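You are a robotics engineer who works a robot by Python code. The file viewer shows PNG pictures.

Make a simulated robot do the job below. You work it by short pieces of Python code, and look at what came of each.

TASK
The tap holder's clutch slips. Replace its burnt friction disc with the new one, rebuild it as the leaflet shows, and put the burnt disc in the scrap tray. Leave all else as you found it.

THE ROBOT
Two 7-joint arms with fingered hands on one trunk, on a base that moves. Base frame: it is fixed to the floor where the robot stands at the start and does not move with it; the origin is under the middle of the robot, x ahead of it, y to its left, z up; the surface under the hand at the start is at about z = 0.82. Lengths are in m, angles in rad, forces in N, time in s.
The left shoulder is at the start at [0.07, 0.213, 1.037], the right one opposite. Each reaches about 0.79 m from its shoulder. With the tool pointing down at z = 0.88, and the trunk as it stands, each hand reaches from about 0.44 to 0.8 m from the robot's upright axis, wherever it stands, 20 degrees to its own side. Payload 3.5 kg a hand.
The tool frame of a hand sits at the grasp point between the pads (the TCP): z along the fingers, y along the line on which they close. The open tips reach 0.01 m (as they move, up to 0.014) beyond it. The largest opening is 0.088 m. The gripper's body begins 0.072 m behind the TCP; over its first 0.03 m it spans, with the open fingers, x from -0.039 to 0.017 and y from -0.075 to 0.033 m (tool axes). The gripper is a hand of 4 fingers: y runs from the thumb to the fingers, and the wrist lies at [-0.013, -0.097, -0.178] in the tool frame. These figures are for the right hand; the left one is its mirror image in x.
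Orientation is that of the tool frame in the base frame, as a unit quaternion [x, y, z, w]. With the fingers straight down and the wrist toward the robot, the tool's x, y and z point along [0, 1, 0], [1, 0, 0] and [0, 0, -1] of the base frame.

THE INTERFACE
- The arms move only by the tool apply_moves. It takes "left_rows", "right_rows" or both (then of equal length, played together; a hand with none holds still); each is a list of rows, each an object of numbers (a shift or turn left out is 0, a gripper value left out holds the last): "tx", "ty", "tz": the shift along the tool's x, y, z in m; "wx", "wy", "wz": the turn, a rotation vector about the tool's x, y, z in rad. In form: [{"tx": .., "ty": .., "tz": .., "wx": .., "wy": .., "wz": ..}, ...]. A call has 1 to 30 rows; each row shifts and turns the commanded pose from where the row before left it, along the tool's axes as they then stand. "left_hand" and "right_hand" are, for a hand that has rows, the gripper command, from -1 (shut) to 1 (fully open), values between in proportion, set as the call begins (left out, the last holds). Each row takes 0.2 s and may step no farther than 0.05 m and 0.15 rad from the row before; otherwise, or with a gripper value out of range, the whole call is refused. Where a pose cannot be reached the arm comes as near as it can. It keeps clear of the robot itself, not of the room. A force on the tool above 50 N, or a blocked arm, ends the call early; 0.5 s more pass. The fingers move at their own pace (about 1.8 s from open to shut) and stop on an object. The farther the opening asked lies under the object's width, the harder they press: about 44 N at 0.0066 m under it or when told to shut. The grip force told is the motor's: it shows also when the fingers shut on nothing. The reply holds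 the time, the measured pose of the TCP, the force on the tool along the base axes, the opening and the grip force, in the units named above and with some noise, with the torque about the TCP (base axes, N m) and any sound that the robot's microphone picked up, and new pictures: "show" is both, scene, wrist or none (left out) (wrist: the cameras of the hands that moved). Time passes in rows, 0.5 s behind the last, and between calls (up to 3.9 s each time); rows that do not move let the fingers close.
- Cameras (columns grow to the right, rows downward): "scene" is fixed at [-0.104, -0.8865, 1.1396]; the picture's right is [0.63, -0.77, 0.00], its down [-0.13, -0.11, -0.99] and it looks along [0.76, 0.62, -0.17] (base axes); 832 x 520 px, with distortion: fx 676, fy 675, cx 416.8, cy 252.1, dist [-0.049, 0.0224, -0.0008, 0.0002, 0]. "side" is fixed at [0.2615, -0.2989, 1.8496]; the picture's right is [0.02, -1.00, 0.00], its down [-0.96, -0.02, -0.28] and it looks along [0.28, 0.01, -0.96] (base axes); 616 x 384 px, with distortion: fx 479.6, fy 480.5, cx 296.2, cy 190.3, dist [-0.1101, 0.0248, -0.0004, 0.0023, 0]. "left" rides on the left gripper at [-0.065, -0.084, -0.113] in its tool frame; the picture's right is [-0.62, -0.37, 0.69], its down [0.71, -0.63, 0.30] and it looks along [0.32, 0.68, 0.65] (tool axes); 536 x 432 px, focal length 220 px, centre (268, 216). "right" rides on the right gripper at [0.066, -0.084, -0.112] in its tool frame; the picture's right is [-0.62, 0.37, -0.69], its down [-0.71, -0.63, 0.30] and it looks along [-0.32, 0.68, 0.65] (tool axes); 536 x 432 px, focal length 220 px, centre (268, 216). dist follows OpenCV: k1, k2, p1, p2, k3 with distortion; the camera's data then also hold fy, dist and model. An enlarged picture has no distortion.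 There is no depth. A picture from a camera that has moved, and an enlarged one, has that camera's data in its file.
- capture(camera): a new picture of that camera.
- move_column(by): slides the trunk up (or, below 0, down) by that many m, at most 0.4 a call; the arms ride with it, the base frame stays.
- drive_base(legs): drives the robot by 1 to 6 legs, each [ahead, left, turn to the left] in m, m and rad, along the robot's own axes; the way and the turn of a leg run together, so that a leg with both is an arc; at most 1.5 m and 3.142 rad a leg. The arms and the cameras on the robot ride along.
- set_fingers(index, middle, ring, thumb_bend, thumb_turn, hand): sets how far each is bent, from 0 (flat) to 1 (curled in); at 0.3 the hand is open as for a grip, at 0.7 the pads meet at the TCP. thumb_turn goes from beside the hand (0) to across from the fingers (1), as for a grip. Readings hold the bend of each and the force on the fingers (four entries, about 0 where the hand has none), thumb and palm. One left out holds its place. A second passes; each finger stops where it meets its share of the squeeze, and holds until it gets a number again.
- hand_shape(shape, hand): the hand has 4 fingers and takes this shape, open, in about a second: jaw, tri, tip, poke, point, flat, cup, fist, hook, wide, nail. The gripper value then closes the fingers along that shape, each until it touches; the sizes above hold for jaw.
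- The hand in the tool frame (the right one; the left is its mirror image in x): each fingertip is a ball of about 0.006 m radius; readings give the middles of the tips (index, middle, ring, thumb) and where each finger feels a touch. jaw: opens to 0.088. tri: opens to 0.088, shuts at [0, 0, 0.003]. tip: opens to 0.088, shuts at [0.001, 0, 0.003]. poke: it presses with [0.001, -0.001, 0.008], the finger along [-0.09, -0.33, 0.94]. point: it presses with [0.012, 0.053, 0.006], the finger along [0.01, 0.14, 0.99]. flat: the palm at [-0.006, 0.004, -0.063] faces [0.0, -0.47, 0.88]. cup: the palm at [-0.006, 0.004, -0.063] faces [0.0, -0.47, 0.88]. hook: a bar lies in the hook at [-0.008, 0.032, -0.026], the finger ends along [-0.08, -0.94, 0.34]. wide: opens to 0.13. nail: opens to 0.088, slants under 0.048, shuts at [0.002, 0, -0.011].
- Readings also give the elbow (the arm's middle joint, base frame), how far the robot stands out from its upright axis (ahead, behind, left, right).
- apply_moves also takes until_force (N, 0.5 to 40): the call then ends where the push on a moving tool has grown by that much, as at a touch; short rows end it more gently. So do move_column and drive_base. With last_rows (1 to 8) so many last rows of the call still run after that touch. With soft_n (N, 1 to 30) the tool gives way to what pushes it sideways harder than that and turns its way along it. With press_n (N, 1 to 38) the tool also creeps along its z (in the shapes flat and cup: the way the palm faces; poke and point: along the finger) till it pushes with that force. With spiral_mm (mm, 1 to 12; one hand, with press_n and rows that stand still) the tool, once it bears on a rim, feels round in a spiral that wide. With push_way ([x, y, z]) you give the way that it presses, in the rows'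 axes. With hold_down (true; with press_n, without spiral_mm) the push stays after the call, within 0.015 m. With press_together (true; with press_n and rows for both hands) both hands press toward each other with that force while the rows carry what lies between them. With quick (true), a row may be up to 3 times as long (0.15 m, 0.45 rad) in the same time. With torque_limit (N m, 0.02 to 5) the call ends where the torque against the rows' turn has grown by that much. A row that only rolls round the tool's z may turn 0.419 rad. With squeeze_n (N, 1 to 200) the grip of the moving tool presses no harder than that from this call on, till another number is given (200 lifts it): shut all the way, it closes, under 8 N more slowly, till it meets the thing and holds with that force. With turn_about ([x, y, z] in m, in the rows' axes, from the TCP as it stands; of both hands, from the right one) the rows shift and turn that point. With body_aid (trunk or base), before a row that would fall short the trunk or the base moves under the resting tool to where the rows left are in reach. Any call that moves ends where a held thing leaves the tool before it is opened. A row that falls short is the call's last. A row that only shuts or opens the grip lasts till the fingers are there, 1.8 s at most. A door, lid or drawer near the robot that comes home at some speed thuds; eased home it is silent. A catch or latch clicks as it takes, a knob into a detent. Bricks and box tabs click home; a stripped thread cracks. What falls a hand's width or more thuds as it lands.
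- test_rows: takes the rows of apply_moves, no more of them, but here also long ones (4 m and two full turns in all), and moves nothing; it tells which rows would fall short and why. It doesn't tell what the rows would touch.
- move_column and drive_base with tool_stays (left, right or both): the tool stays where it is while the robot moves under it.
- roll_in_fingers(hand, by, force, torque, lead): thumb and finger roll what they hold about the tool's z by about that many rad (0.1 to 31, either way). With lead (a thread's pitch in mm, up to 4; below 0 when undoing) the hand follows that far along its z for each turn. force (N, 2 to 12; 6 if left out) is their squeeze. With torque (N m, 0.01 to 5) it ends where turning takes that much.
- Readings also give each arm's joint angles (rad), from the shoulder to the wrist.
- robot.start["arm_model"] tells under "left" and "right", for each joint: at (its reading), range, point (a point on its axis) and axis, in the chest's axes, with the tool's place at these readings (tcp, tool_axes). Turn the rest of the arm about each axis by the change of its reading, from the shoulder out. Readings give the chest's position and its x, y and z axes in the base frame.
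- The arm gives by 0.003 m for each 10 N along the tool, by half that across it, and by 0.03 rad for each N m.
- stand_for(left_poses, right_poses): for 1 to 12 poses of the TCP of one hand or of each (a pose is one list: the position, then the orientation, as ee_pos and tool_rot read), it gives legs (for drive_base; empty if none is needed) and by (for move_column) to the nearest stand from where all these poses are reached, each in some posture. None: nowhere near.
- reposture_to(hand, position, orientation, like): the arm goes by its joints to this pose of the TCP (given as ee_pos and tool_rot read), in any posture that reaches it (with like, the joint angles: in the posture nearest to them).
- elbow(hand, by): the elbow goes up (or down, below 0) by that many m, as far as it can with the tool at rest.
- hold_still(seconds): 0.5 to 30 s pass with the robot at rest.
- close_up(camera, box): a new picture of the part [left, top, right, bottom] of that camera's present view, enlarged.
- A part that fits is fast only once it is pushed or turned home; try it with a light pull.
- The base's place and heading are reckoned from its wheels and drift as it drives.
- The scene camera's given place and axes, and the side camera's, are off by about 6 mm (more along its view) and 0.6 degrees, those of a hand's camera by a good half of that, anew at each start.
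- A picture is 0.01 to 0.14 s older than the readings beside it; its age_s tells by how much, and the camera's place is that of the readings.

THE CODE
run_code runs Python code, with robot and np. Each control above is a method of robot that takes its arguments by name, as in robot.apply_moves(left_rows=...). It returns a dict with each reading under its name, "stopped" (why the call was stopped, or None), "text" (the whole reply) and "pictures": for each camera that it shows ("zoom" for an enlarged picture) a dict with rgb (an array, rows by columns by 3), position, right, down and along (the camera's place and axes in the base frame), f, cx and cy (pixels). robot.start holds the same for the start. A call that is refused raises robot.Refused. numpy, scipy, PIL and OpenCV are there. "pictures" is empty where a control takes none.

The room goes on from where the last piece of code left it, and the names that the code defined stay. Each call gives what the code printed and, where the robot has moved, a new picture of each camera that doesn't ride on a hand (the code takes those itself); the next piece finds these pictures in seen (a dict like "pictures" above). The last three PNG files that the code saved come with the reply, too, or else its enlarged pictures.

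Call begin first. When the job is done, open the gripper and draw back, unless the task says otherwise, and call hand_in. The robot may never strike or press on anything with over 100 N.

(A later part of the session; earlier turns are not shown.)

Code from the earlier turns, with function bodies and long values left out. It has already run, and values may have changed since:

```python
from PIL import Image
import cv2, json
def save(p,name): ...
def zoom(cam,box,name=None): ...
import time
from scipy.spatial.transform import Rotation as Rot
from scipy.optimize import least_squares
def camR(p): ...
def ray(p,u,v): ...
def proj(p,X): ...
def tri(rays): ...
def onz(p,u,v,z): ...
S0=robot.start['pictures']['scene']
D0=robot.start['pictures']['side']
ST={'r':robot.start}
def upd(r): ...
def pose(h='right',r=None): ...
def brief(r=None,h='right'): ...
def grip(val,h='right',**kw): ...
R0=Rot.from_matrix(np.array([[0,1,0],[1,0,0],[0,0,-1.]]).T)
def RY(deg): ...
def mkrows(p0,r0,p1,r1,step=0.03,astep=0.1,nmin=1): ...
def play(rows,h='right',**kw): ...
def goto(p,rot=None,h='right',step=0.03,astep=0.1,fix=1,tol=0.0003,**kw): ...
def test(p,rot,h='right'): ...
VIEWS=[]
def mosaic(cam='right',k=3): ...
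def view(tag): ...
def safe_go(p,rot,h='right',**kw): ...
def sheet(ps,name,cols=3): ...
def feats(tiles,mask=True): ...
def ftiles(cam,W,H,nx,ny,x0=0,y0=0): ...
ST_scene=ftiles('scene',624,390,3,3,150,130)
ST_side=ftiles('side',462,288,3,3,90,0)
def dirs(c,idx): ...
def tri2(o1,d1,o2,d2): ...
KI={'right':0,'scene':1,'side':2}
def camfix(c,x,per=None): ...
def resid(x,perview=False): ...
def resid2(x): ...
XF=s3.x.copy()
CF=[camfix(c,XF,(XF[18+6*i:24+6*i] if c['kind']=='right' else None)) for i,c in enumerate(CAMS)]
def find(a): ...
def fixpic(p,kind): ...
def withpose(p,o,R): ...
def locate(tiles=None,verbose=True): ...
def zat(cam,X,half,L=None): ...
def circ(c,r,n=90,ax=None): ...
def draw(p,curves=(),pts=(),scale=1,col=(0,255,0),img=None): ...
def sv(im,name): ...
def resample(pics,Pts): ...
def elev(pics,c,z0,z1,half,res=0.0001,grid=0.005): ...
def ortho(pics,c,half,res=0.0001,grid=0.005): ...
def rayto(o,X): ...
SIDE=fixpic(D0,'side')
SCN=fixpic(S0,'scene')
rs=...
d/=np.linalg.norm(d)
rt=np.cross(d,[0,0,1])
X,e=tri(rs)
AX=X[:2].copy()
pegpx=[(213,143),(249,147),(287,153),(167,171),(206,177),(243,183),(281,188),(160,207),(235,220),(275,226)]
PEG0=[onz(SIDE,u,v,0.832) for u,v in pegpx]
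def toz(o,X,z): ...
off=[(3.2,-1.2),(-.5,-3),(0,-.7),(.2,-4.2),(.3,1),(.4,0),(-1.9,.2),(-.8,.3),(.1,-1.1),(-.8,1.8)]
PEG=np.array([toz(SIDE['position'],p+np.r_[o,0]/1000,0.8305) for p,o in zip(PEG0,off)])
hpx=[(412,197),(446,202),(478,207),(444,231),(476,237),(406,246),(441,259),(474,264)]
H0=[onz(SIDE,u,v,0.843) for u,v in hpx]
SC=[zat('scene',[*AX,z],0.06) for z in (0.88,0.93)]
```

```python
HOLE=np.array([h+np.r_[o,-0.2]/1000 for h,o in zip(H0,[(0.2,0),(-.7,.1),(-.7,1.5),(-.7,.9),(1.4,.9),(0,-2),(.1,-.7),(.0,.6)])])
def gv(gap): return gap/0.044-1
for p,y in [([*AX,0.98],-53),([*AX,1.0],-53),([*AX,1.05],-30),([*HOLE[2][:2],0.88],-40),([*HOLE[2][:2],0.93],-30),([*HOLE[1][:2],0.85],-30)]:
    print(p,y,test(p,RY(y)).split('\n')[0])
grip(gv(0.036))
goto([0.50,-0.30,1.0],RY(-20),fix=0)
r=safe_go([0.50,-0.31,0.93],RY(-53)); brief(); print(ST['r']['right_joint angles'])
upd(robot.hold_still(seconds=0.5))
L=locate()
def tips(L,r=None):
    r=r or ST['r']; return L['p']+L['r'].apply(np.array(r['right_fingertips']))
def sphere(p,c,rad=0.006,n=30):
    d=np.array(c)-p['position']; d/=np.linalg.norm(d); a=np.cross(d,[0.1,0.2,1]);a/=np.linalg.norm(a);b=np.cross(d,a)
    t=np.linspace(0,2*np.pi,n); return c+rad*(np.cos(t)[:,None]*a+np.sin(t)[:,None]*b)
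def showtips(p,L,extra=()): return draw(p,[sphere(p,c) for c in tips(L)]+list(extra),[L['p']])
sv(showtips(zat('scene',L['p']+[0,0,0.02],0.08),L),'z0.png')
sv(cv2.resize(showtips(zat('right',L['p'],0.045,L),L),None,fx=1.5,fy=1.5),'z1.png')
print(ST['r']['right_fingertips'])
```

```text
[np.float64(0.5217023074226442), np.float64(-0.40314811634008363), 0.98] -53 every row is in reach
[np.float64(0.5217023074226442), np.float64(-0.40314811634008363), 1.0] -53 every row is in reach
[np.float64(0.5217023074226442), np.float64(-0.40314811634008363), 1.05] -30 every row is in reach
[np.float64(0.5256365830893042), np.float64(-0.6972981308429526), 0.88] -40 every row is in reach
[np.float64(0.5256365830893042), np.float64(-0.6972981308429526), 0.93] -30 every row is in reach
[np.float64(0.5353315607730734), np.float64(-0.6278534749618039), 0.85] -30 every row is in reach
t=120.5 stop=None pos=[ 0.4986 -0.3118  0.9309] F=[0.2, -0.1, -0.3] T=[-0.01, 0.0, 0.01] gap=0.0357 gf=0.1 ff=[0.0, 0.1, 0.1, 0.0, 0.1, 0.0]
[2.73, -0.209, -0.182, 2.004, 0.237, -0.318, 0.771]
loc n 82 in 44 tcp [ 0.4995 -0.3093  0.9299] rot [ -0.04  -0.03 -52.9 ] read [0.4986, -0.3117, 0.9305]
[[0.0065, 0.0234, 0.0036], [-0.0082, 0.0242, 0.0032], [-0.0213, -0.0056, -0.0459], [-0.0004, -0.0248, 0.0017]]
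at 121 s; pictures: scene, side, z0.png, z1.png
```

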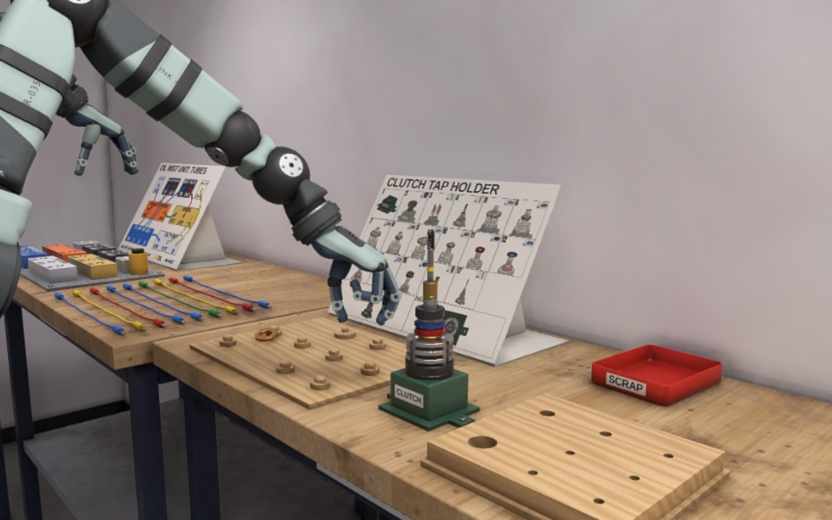

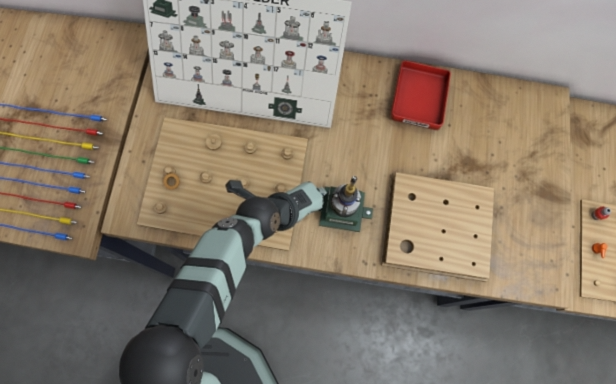

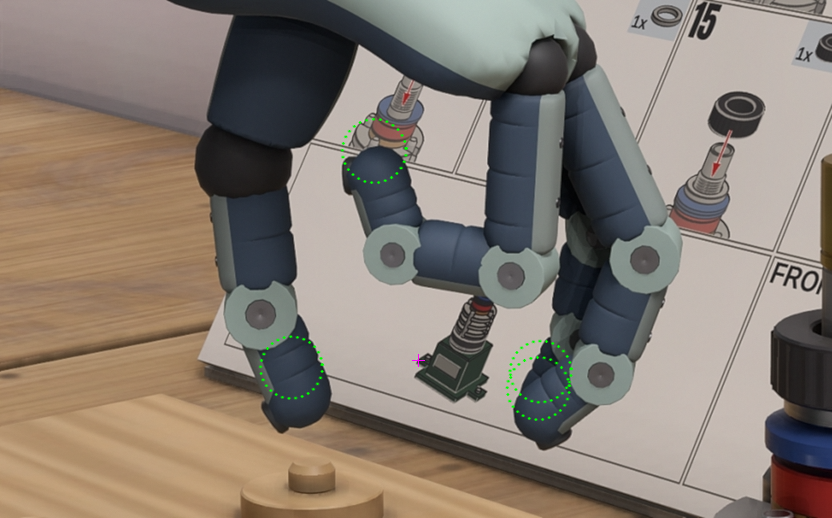

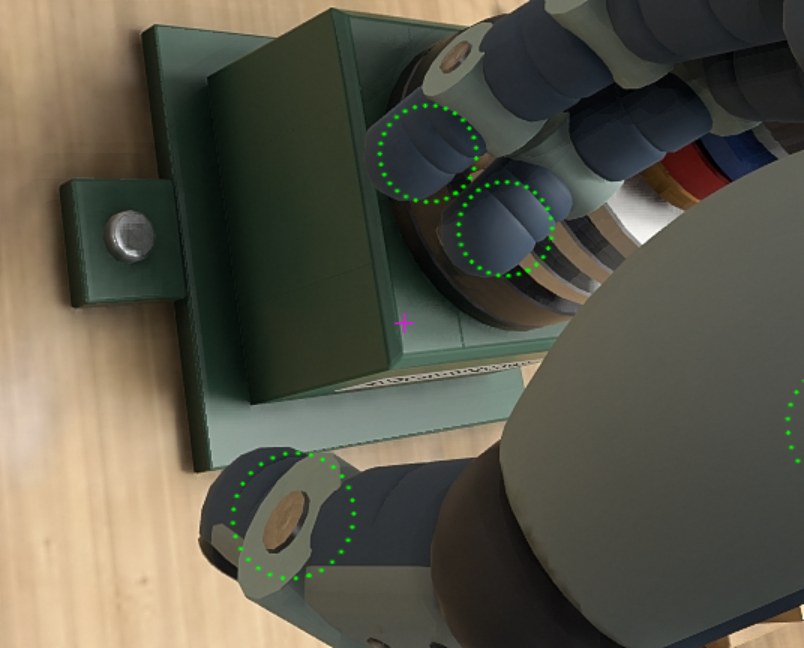

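```python
def RT(yaw,rx=0,ry=0): return RY(yaw)*Rot.from_euler('xy',[rx,ry],degrees=True)
n0=len(VIEWS)
view('a')
seq=[([0.47,-0.31,0.99],RT(-53),1),([0.47,-0.30,1.0],RT(-35,20,0),1),([0.47,-0.30,1.0],RT(-35,0,20),1),([0.47,-0.30,1.0],RT(-25,-15,-15),1),([0.49,-0.30,1.085],RT(-15),0),([0.50,-0.42,1.085],RT(-30),1),([0.49,-0.56,1.085],RT(-35),0),([0.49,-0.60,1.0],RT(-35),1),([0.50,-0.66,0.95],RT(-30),1),([0.50,-0.64,0.97],RT(-10,15,0),1)]
for p,q,v in seq:
    if safe_go(p,q,fix=0):
        if v: view(str(p))
        brief()
    else: break
sheet([v['base'] for v in VIEWS[n0:]],'z0.png',3)
```

```text
t=123.4 stop=None pos=[ 0.4713 -0.3063  0.9896] F=[0.0, 0.4, 0.2] T=[0.02, 0.0, -0.01] gap=0.0357 gf=0.1 ff=[0.1, 0.0, 0.0, 0.0, 0.0, 0.0]
t=125.5 stop=None pos=[ 0.468  -0.303   1.0006] F=[-0.5, 0.4, -0.2] T=[0.0, 0.02, 0.02] gap=0.0357 gf=0.1 ff=[0.0, 0.0, 0.0, 0.0, 0.0, 0.0]
t=127.6 stop=None pos=[ 0.4709 -0.2972  1.0017] F=[0.3, 0.2, -0.1] T=[0.0, -0.01, -0.04] gap=0.0357 gf=0.0 ff=[0.0, 0.0, 0.0, 0.0, 0.0, 0.0]
NOT [0.47, -0.3, 1.0] right hand would fall short: row 3, 4, 5 (row 3: the arm would meet the robot's body; short by 0.001 m and 0.14 rad; another posture of the arm reaches the last pose; with body_aid the robot looks for a place from which the rows are in reach)
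at 128 s; pictures: scene, side, z0.png
```

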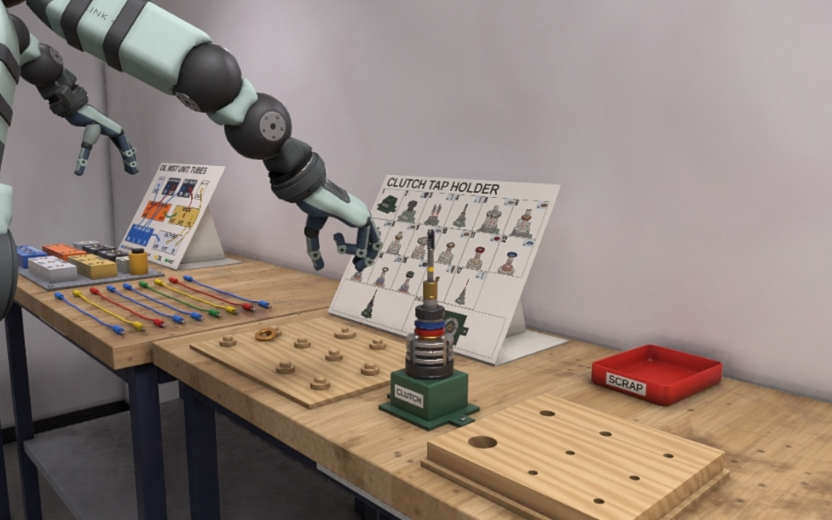

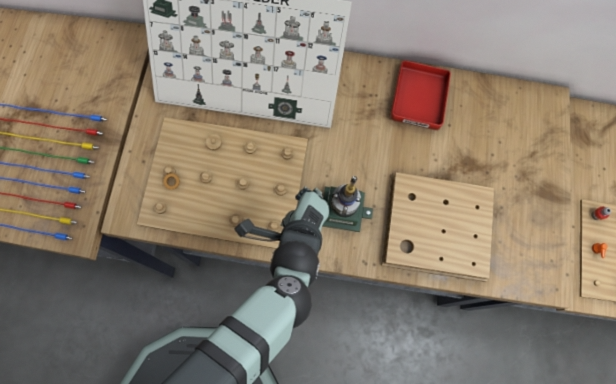

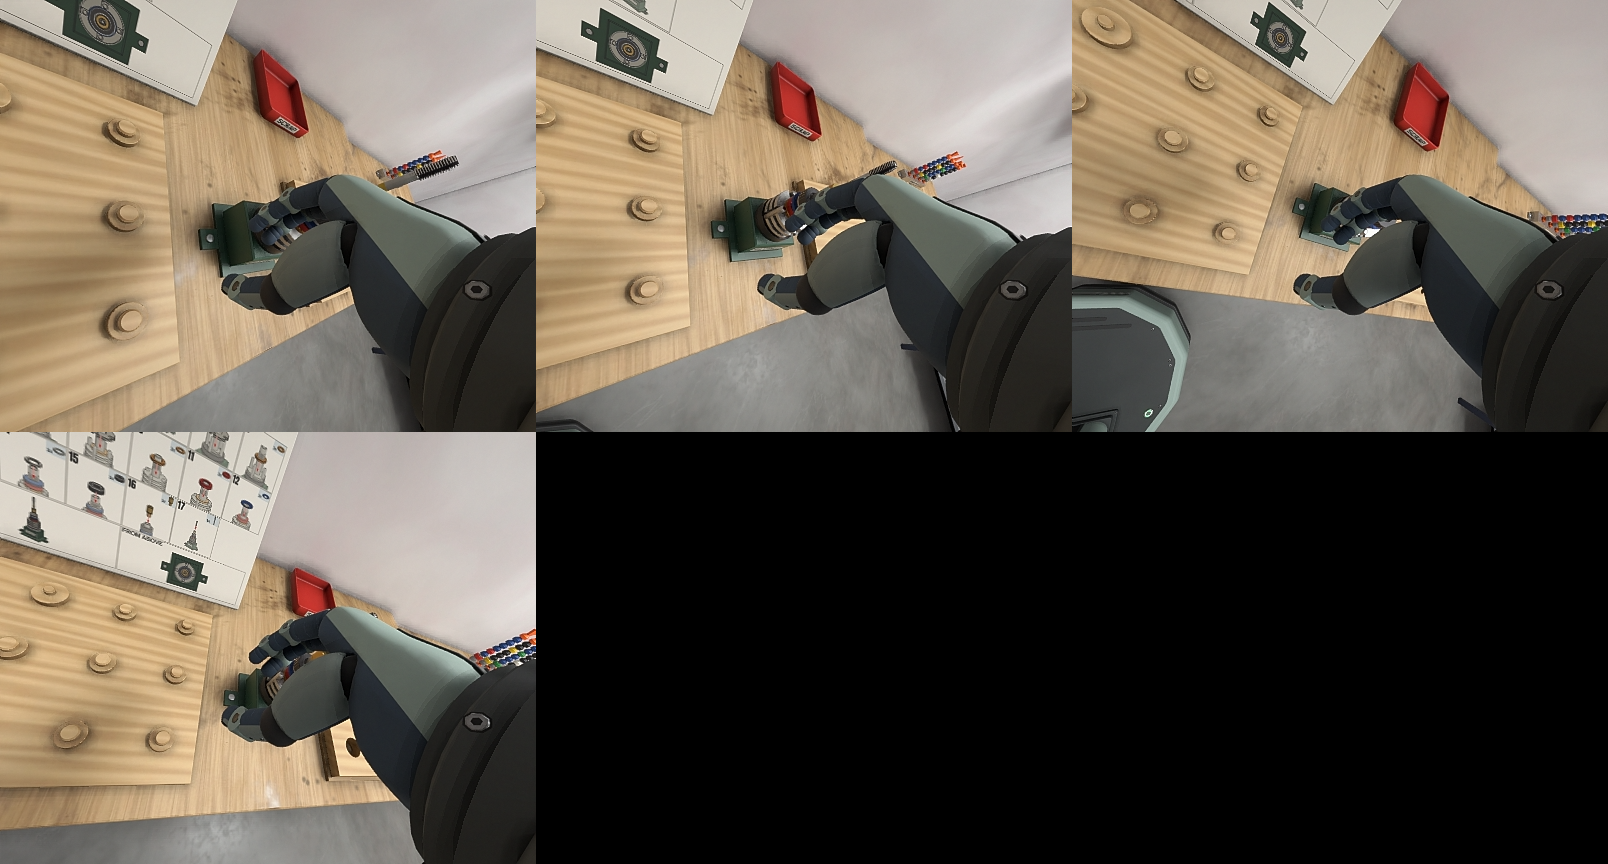

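```python
n1=len(VIEWS)
seq=[([0.49,-0.29,1.0],RT(-10),0),([0.49,-0.30,1.09],RT(-10),0),([0.51,-0.43,1.09],RT(-28),1),([0.49,-0.56,1.09],RT(-35),0),([0.49,-0.60,1.0],RT(-35),1),([0.50,-0.66,0.95],RT(-30),1),([0.50,-0.65,0.97],RT(-10,15,0),1),([0.50,-0.65,0.97],RT(-20,-15,-15),1)]
for p,q,v in seq:
    if safe_go(p,q,fix=0):
        if v: view(str(p))
        brief()
    else: break
sheet([v['base'] for v in VIEWS[n1:]],'z0.png',3)
```

```text
t=129.1 stop=None pos=[ 0.4923 -0.2913  0.9978] F=[0.0, 0.1, 0.5] T=[-0.02, -0.02, -0.01] gap=0.0357 gf=0.1 ff=[0.0, 0.0, 0.0, 0.1, 0.0, 0.1]
t=130.4 stop=None pos=[ 0.4878 -0.301   1.0919] F=[-0.5, 0.0, 1.0] T=[0.01, 0.0, 0.02] gap=0.0357 gf=0.0 ff=[0.0, 0.1, 0.0, 0.0, 0.0, 0.0]
t=133.1 stop=None pos=[ 0.5105 -0.4259  1.0881] F=[0.0, 0.4, 0.4] T=[0.01, 0.01, 0.03] gap=0.0357 gf=0.1 ff=[0.0, 0.1, 0.0, 0.0, 0.1, 0.0]
t=134.6 stop=None pos=[ 0.4882 -0.5631  1.0906] F=[0.7, -0.3, 0.4] T=[-0.03, -0.02, 0.02] gap=0.0357 gf=0.1 ff=[0.0, 0.0, 0.0, 0.0, 0.0, 0.0]
t=137.2 stop=None pos=[ 0.4928 -0.6024  0.9979] F=[-0.5, 0.2, 0.4] T=[-0.02, 0.01, 0.02] gap=0.0357 gf=0.1 ff=[0.0, 0.1, 0.0, 0.0, 0.0, 0.1]
t=139.0 stop=None pos=[ 0.4971 -0.6583  0.9522] F=[0.2, -0.4, -0.1] T=[0.03, 0.01, 0.02] gap=0.0357 gf=0.1 ff=[0.0, 0.0, 0.0, 0.0, 0.1, 0.0]
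t=141.2 stop=None pos=[ 0.5019 -0.6525  0.9678] F=[0.1, 1.1, 0.4] T=[-0.03, -0.01, 0.02] gap=0.0357 gf=0.0 ff=[0.0, 0.1, 0.1, 0.1, 0.0, 0.1]
t=144.3 stop=None pos=[ 0.4985 -0.6477  0.9708] F=[0.0, -0.4, -0.4] T=[-0.03, 0.0, -0.02] gap=0.0357 gf=0.1 ff=[0.0, 0.1, 0.1, 0.1, 0.0, 0.1]
at 144 s; pictures: scene, side, z0.png
```

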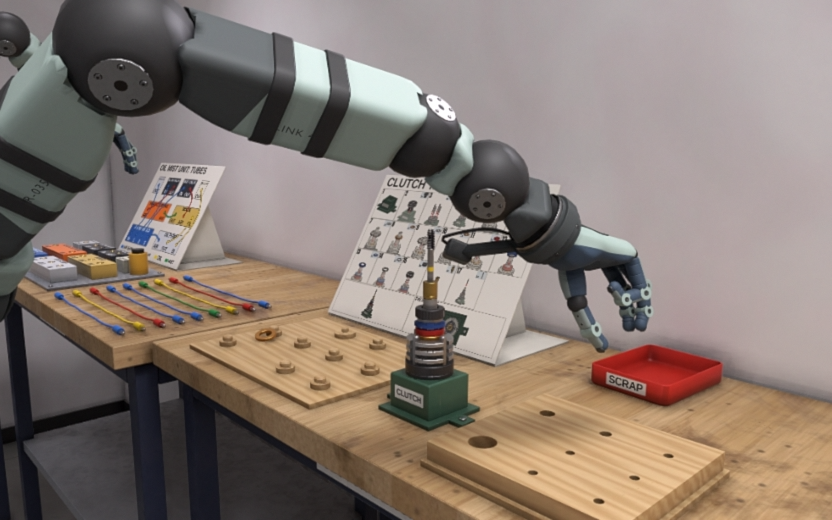

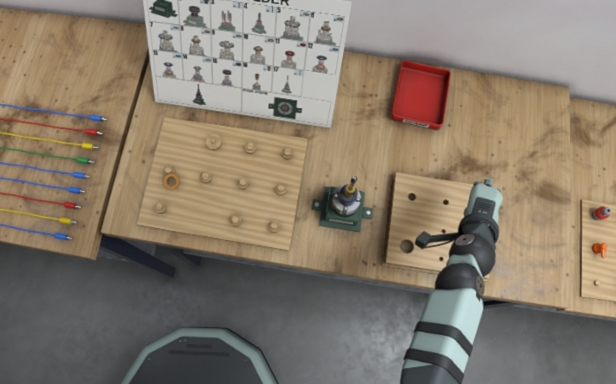

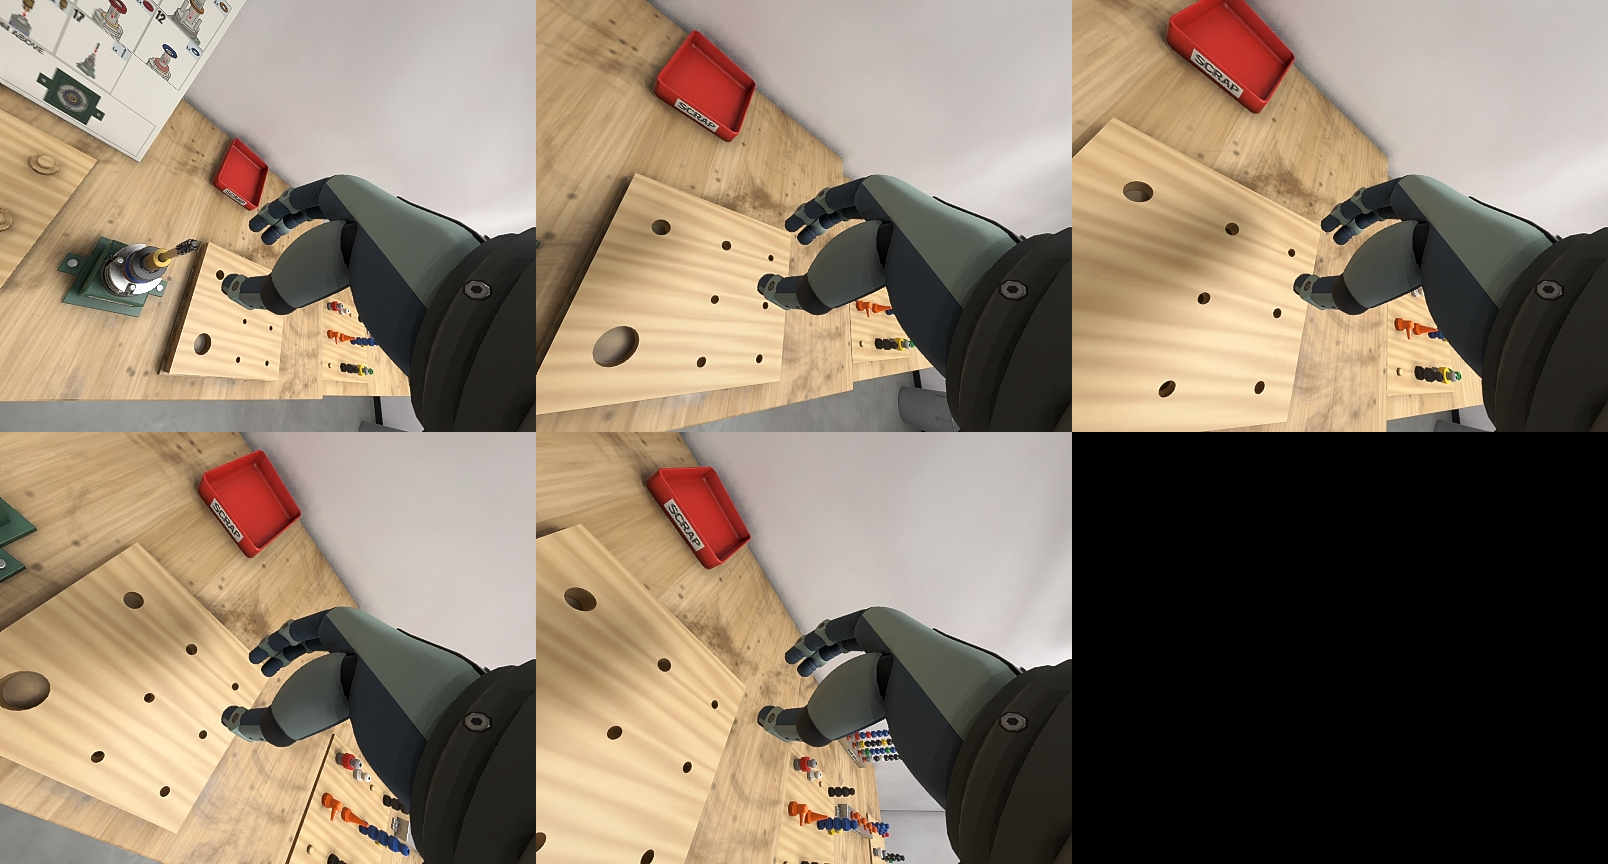

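```python
goto([0.49,-0.58,1.09],RY(-25),fix=0)
sift=cv2.SIFT_create(nfeatures=1500,contrastThreshold=0.012)
CAMS=[]
for v in VIEWS:
    xy,d=feats(v['tiles']); CAMS.append(dict(kind='right',o=np.array(v['base']['position']),R=camR(v['base']),xy=xy,d=d))
for k,T in (('scene',ST_scene),('side',ST_side)):
    xy,d=feats(T,False); CAMS.append(dict(kind=k,o=np.array(T[0]['position']),R=camR(T[0]),xy=xy,d=d))
NV=len(VIEWS); XF_old=XF.copy(); SIDE_old=SIDE; SCN_old=SCN; CF_old=CF
x0=np.r_[XF,np.zeros(6*(NV-10))]
C0=[camfix(c,x0,(x0[18+6*i:24+6*i] if c['kind']=='right' else None)) for i,c in enumerate(CAMS)]
M=[]
t0=time.time()
for i in range(len(CAMS)):
    for j in range(i+1,len(CAMS)):
        S=CAMS[i]['d']@CAMS[j]['d'].T
        b=S.argmax(1); s1=S[np.arange(len(b)),b].copy(); S[np.arange(len(b)),b]=0; s2_=S.max(1)
        ok=np.sqrt(np.maximum(2-2*s1,0))<0.75*np.sqrt(2-2*s2_)
        a=np.where(ok)[0]; b=b[ok]
        if len(a)<5: continue
        X,e,s,t=tri2(C0[i]['o'],dirs(C0[i],a),C0[j]['o'],dirs(C0[j],b))
        ok=(e<0.005)&(s>0.08)&(t>0.08)&(X[:,2]>0.79)&(X[:,2]<1.12)&(X[:,0]<0.95)&(X[:,0]>0.3)
        if ok.sum()>=6:
            a,b=a[ok],b[ok]; M.append((i,j,a,b))
M_full=M
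rng=np.random.default_rng(0)
def sub(M,n=70):
    out=[]
    for i,j,a,b in M:
        k=rng.permutation(len(a))[:n]; out.append((i,j,a[k],b[k]))
    return out
M=sub(M_full); print(len(M),sum(len(m[2]) for m in M),time.time()-t0)
def resid3(x,sc):
    r=resid(x,True); n=18+6*NV
    e=r[:-n]/sc; e=np.sign(e)*np.sqrt(np.log1p(e*e))*0.8
    return np.r_[e,x[:18]/np.tile([.004,.004,.006,.01,.01,.01],3),x[18:]/np.tile([.0005]*3+[.0012]*3,NV)]
x=x0
for sc in (1.5,0.3):
    s=least_squares(resid3,x,args=(sc,),x_scale=0.001,max_nfev=10); x=s.x; print(time.time()-t0,np.median(abs(resid(x,True))))
print(x.reshape(-1,6)*1000)
```

```text
175 10217 12.778461694717407
41.316794872283936 0.1374130462549733
84.68099069595337 0.1228293072704403
[[ 4.6228  0.6349  1.9954 -7.6078 -0.5477 -2.4435]
 [ 0.2591 -4.9932 -8.2562  9.5726  6.0244 -5.7282]
 [ 2.9829  1.0725  2.8492  3.7963  4.2686 -6.4968]
 [ 0.4256  0.4577  0.8433 -0.2208 -0.0419 -0.0071]
 [-0.4323  0.9133 -0.2363  2.1268 -1.1621  0.8128]
 [ 0.0562 -0.0804  0.7989  0.0729 -0.6198 -0.558 ]
 [ 0.4487 -0.3385  0.5729 -1.033   0.6034 -1.0258]
 [-0.537   0.2656  0.255   0.1937 -1.2036  1.4547]
 [ 0.4244  0.1771 -0.1485 -0.764  -0.0039 -0.3285]
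 [-0.3816 -0.8203 -0.38   -0.1104  0.2411  0.1779]
 [-0.2921 -0.2285 -0.5303  0.2819 -0.0991 -1.0308]
 [ 0.1476 -0.5403 -0.4077  1.6243  0.3933 -0.8561]
 [ 0.5249  0.9853  0.3959 -0.2564  1.4278  1.1484]
 [ 0.5044 -0.4969  0.2657 -0.9786 -1.2164  1.0633]
 [-0.5841  0.1005 -0.681  -0.9588 -0.2679 -0.9636]
 [-0.4959 -1.2304  0.2725 -0.3057  0.9942  0.3309]
 [ 0.1005 -0.2807  0.6321  0.0037  0.9211  0.4235]
 [ 0.1536  0.0303 -0.8665 -0.1158  1.5396 -0.5337]
 [-0.7772  0.2447 -0.3522  0.8412 -0.4916  0.0134]
 [-0.0693  0.267   0.6018  0.8688  0.4101  0.4447]
 [ 0.4733  0.3855 -0.837  -0.3106 -0.6229  0.3804]
 [ 0.3809  0.1982 -0.1875 -1.0718 -0.8077 -0.9775]]
at 146 s; pictures: scene, side
```

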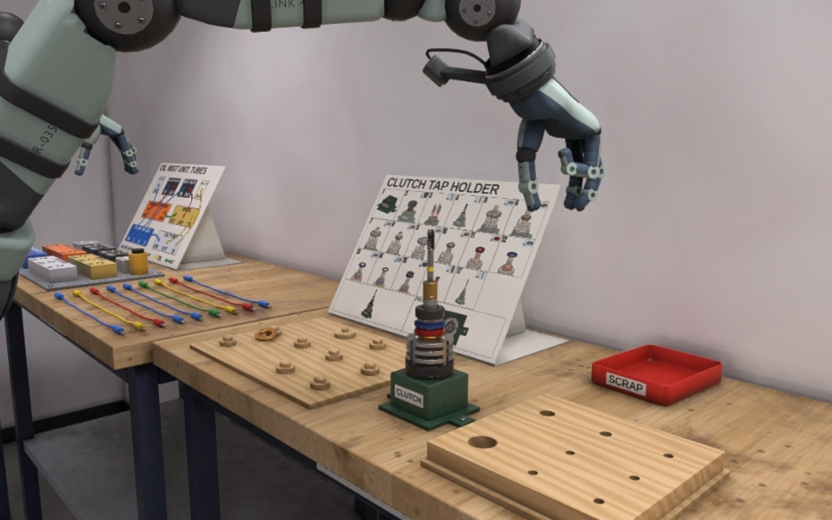

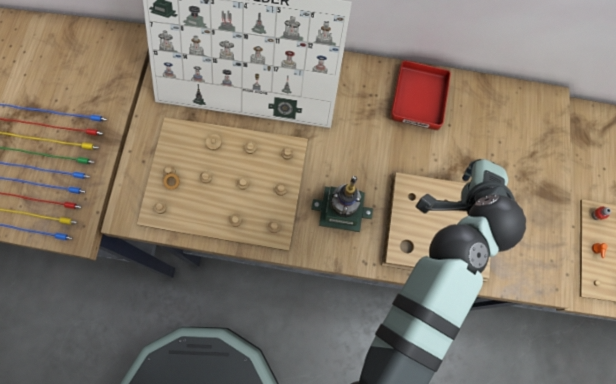

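```python
def idx_of(i):
    k=KI[CAMS[i]['kind']]*6; return [list(range(k,k+6))]+([list(range(18+6*i,24+6*i))] if CAMS[i]['kind']=='right' else [])
def qof(i,x): return sum(x[ix] for ix in idx_of(i))
def pairres(i,j,a,b,qi,qj):
    out=[]
    for c,q,k in ((CAMS[i],qi,a),(CAMS[j],qj,b)):
        R=c['R']@Rot.from_rotvec(q[3:]).as_matrix(); d=np.c_[c['xy'][k],np.ones(len(k))]@R.T
        out.append((c['o']+c['R']@q[:3],d/np.linalg.norm(d,axis=1,keepdims=True)))
    (o1,d1),(o2,d2)=out; t=o1-o2; t/=np.linalg.norm(t)
    return (np.cross(d1,d2)@t)/np.sqrt(2-(d1@t)**2-(d2@t)**2)*700
sig=np.r_[np.tile([.004,.004,.006,.01,.01,.01],3),np.tile([.0005]*3+[.0012]*3,NV)]
for it in range(12):
    Hs=np.diag(1/sig**2); g=x/sig**2; EE=[]
    for i,j,a,b in M_full:
        q=np.r_[qof(i,x),qof(j,x)]; e=pairres(i,j,a,b,q[:6],q[6:]); EE.append(e)
        J=np.array([(pairres(i,j,a,b,*(q+1e-6*np.eye(12)[k]).reshape(2,6))-e)/1e-6 for k in range(12)]).T
        w=1/(1+(e/0.3)**2)/0.45**2
        E=np.zeros((12,len(x)))
        for ix in idx_of(i): E[range(6),ix]=1
        for ix in idx_of(j): E[range(6,12),ix]=1
        Hs+=E.T@(J.T@(J*w[:,None]))@E; g+=E.T@(J.T@(w*e))
    dx=-np.linalg.solve(Hs,g); x=x+dx
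print(abs(dx).max(),np.median(abs(np.concatenate(EE)))); print(x[:18].reshape(3,6)*1000); print(np.sqrt(np.diag(np.linalg.inv(Hs)))[:6]*1000, x[18:].reshape(-1,6).std(0)*1000)
XF=x.copy()
CF=[camfix(c,XF,(XF[18+6*i:24+6*i] if c['kind']=='right' else None)) for i,c in enumerate(CAMS)]
par={}
for (i,j,a,b),e in zip(M_full,EE):
    ok=abs(e)<0.7
    for p_,q_ in zip(a[ok],b[ok]): par[find((i,int(p_)))]=find((j,int(q_)))
tr={}
for k in list(par): tr.setdefault(find(k),[]).append(k)
MAPX=[];MAPD=[];MAPI=[]
for obs in tr.values():
    if len({o[0] for o in obs})<2: continue
    rs=[(CF[i]['o'],dirs(CF[i],[k])[0]) for i,k in obs]
    D=np.array([r[1] for r in rs])
    if (D@D.T).min()>np.cos(np.radians(8)): continue
    X,_=tri(rs); err=[np.linalg.norm(np.cross(X-o,d))/np.linalg.norm(X-o)*700 for o,d in rs]
    if max(err)>1.0 or not(0.80<X[2]<1.12): continue
    if np.hypot(X[0]-0.52,X[1]+0.40)<0.035 and X[2]>0.86: continue
    for i,k in obs: MAPD.append(CAMS[i]['d'][k]);MAPI.append(len(MAPX))
    MAPX.append(X)
MAPX=np.array(MAPX);MAPD=np.array(MAPD);MAPI=np.array(MAPI);print(len(MAPX))
T_=MAPX[(abs(MAPX[:,2]-0.817)<0.004)&(MAPX[:,1]>-0.9)&(MAPX[:,1]<0.1)]
f=least_squares(lambda q:q[0]+q[1]*(T_[:,0]-0.52)+q[2]*(T_[:,1]+0.4)-T_[:,2],[0.817,0,0],loss='cauchy',f_scale=0.0003,x_scale=0.001); print('table',f.x,len(T_))
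SIDE=fixpic(D0,'side'); SCN=fixpic(S0,'scene')
def carry(X):
    rs=[]
    for a,b in ((SIDE_old,SIDE),(SCN_old,SCN)):
        u,v=proj(a,X)[0]; rs.append(ray(b,u,v))
    return tri(rs)[0]
PEG_old=PEG;HOLE_old=HOLE;AX_old=AX
PEG=np.array([carry(p) for p in PEG_old]);HOLE=np.array([carry(p) for p in HOLE_old]); A3=carry(np.r_[AX_old,0.9787]); AX=A3[:2]
print(PEG,HOLE,A3,carry(np.r_[AX_old,0.8893]))
Ts=[]
for v in VIEWS:
    p,r=pose('right',v['r']); Ts.append(np.r_[r.inv().apply(np.array(v['base']['position'])-p),(r.inv()*Rot.from_matrix(camR(v['base']))).as_rotvec()])
Ts=np.array(Ts); Rm=Rot.from_rotvec(Ts.mean(0)[3:]); HE_t=Ts.mean(0)[:3]+Rm.apply(XF[:3]); HE_R=Rm*Rot.from_rotvec(XF[3:6]); print(HE_t,Ts.mean(0))
for i,v in enumerate(VIEWS): v['ft']=[withpose(t,CF[i]['o'],CF[i]['R']) for t in v['tiles']]
upd(robot.hold_still(seconds=0.5)); L=locate()
sv(showtips(zat('scene',L['p']+[0,0,0.02],0.08),L),'z0.png')
sv(cv2.resize(showtips(zat('right',L['p'],0.045,L),L),None,fx=1.5,fy=1.5),'z1.png')
sv(showtips(zat('side',L['p'],0.06),L),'z2.png')
```

```text
3.559754221849068e-08 0.10980555772520272
[[ 4.7666  0.6239  1.8872 -7.5329 -0.5984 -2.3659]
 [ 0.224  -5.0416 -8.1359  9.6999  6.0755 -5.7394]
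 [ 2.931   0.4805  2.7253  3.3062  4.2951 -6.4168]]
[0.5459 0.2935 0.5415 0.6233 0.4885 0.5816] [0.4493 0.5816 0.5446 0.9033 0.8836 0.779 ]
6476
table [ 0.8187 -0.      0.0006] 3864
[[ 0.6671 -0.1096  0.8346]
 [ 0.6557 -0.194   0.8345]
 [ 0.644  -0.2782  0.8345]
 [ 0.5946 -0.0136  0.8346]
 [ 0.5829 -0.0979  0.8345]
 [ 0.5713 -0.1823  0.8345]
 [ 0.5597 -0.2666  0.8345]
 [ 0.5103 -0.0019  0.8345]
 [ 0.487  -0.1707  0.8345]
 [ 0.4753 -0.2549  0.8344]] [[ 0.5454 -0.5528  0.8466]
 [ 0.5352 -0.6274  0.8466]
 [ 0.5256 -0.6968  0.8466]
 [ 0.4707 -0.6184  0.8466]
 [ 0.4611 -0.6878  0.8465]
 [ 0.4373 -0.5377  0.8466]
 [ 0.4112 -0.6102  0.8465]
 [ 0.4016 -0.6796  0.8465]] [ 0.5209 -0.4029  0.9825] [ 0.521  -0.4029  0.8932]
[ 0.0615 -0.082  -0.1138] [ 0.0655 -0.0847 -0.112  -0.7848  0.7635  2.2417]
loc n 1382 in 1084 tcp [ 0.4875 -0.5824  1.0935] rot [  0.04  -0.06 -24.99] read [0.4865, -0.5819, 1.0934]
at 146 s; pictures: scene, side, z0.png, z1.png, z2.png
```

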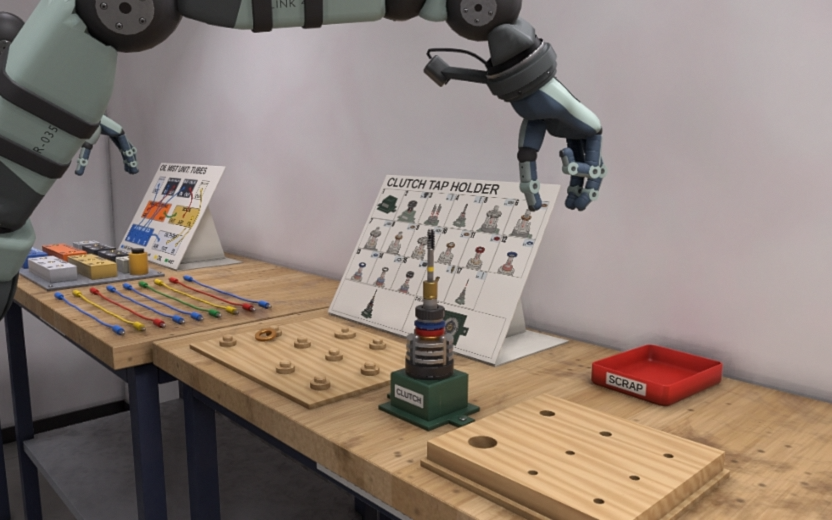

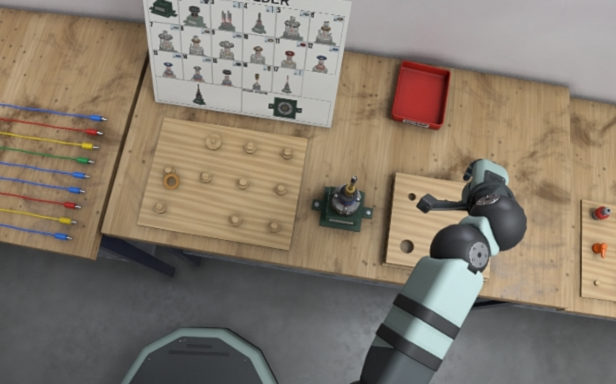

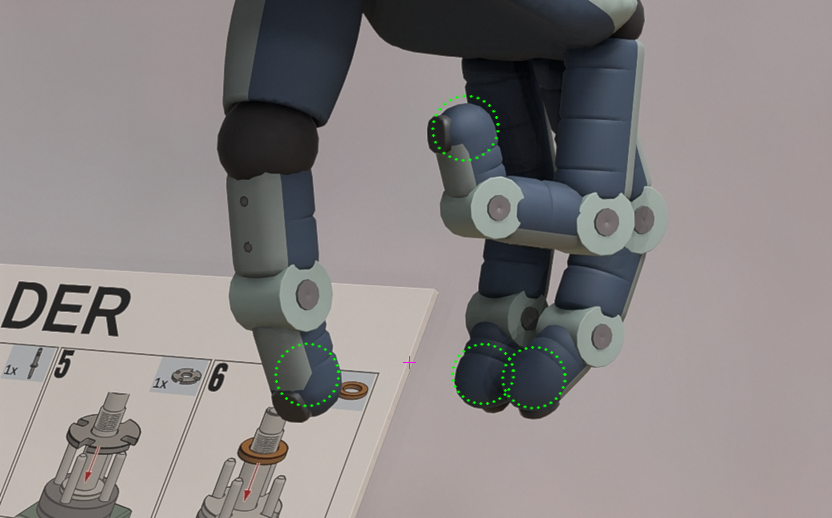

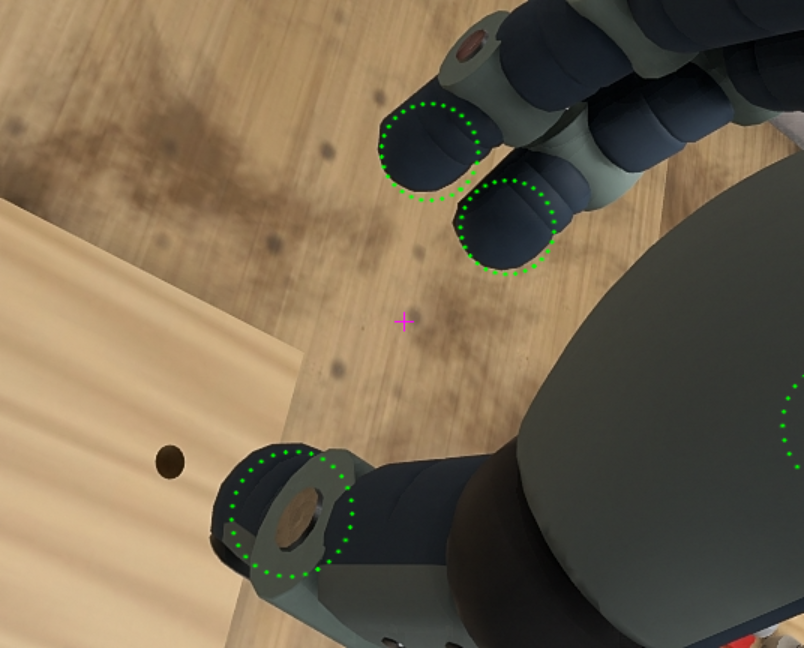

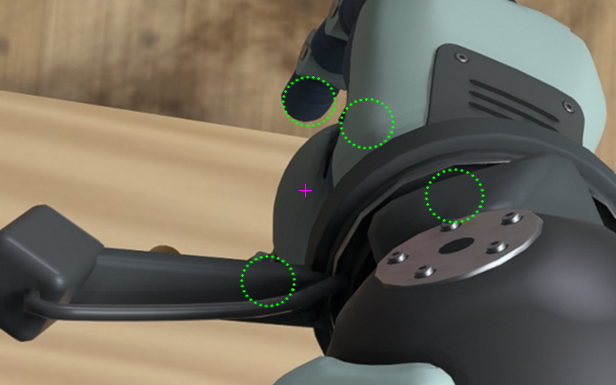

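```python
def holder_elev(z0=0.87,z1=0.97,half=0.04,res=0.0001):
    zs=np.linspace(z0+0.025,z1-0.025,max(1,int(np.ceil((z1-z0)/0.05))))
    return elev([zat('scene',[*AX,z],0.062) for z in zs],AX,z0,z1,half,res)
REF=holder_elev(0.87,1.055); sv(REF,'ref.png')
from scipy.spatial import cKDTree
ORD=np.argsort(MAPI,kind='stable'); MAPD=MAPD[ORD];MAPI=MAPI[ORD]; MST=np.searchsorted(MAPI,np.arange(len(MAPX)+1))
def locate(verbose=False):
    tiles=[zoom('right',b) for b in ([0,0,179,144],[179,0,357,144],[0,144,179,288],[179,144,357,288],[0,288,179,432],[179,288,357,432])]
    xy,d=feats(tiles); p=fixpic(tiles[0],'right'); o0=np.array(p['position']);Rc=camR(p)
    c=(MAPX-o0)@Rc; pr=c[:,:2]/c[:,2:]
    T=cKDTree(xy); A=[];B=[]
    vis=np.where((c[:,2]>0.05)&(abs(pr[:,0])<1.25)&(abs(pr[:,1])<1))[0]
    nb=T.query_ball_point(pr[vis],0.014)
    for k,n in zip(vis,nb):
        if not n: continue
        m=(MAPD[MST[k]:MST[k+1]]@d[n].T).max(0); j=m.argmax()
        if m[j]>0.93: A.append(k);B.append(n[j])
    A=np.array(A,int);B=np.array(B,int)
    def f(q,pri=True):
        c=(MAPX[A]-o0-q[:3])@(Rot.from_rotvec(q[3:]).as_matrix()@Rc)
        return ((c[:,:2]/c[:,2:]-xy[B])*660).ravel()
    q=np.zeros(6); n=0
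    if len(A)>=8:
        for sc in (3,2,1,0.6,0.5,0.5,0.5):
            e=f(q); J=np.array([(f(q+1e-6*np.eye(6)[k])-e)/1e-6 for k in range(6)]).T
            w=np.repeat(1/(1+(e.reshape(-1,2)**2).sum(1)/sc**2),2)/0.5**2
            Pm=np.diag(1/np.array([.0006]*3+[.001]*3)**2)
            q=q-np.linalg.solve(J.T@(J*w[:,None])+Pm,J.T@(w*e)+Pm@q)
        n=int((np.linalg.norm(f(q).reshape(-1,2),axis=1)<1).sum())
    o=o0+q[:3]; R=Rot.from_rotvec(q[3:])*Rot.from_matrix(Rc)
    rt=R*HE_R.inv(); pt=o-rt.apply(HE_t)
    L=dict(o=o,R=R.as_matrix(),p=pt,r=rt,n=n); ST['L']=L
    if verbose: pl(L)
    return L
def pl(L): print('  loc n',L['n'],'tcp',L['p'],'rot',np.degrees((L['r']*R0.inv()).as_euler('xyz')).round(2),'read',ST['r']['right_ee_pos'],'F',ST['r']['right_ft_force'])
def pgo(p,rot,tol=0.0004,n=5,step=0.02,L=None,verbose=True,**kw):
    """go by picture-based localisation"""
    p=np.array(p,float); L=L or locate()
    for i in range(n):
        e=p-L['p']; a=(L['r'].inv()*rot).magnitude()
        if np.linalg.norm(e[:2])<tol and abs(e[2])<tol*1.2 and a<0.005: break
        g=1 if np.linalg.norm(e)>0.002 else 0.8
        r=play(mkrows(L['p'],L['r'],L['p']+g*e,rot,step,0.1)+[{}],**kw)
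        L=locate()
        if r['stopped']: break
    if verbose: pl(L)
    return L
def look(L,X=None,half=0.05,extra=(),tipsdraw=False,name='z',hh=0.04):
    X=L['p'] if X is None else np.array(X)
    a=zat('scene',X,half); b=zat('right',X,hh,L)
    ex=list(extra)+([sphere(a,c) for c in tips(L)] if tipsdraw else [])
    A=draw(a,ex); B=draw(b,list(extra),scale=1.2)
    sheet([A,B],name+'0.png',2); return a,b
grip(gv(0.030))
goto([*AX,1.085],RY(-30),fix=0)
L=pgo([*AX,1.065],RY(-30))
L=pgo([*AX,1.016],RY(-30),L=L,until_force=4)
brief(); _=look(L,half=0.07)
```

```text
loc n 1158 tcp [ 0.5215 -0.4028  1.065 ] rot [ -0.21   0.17 -30.25] read [0.5214, -0.403, 1.065] F [-0.7, -0.1, -0.1]
  loc n 1010 tcp [ 0.5208 -0.4032  1.016 ] rot [  0.14   0.06 -30.16] read [0.5207, -0.4024, 1.0163] F [-0.3, 0.7, 0.2]
t=156.9 stop=None pos=[ 0.5207 -0.4024  1.0163] F=[-0.3, 0.7, 0.2] T=[-0.03, 0.0, -0.04] gap=0.0284 gf=0.1 ff=[0.0, 0.1, 0.1, 0.1, 0.0, 0.1]
at 157 s; pictures: scene, side, ref.png, z0.png
```

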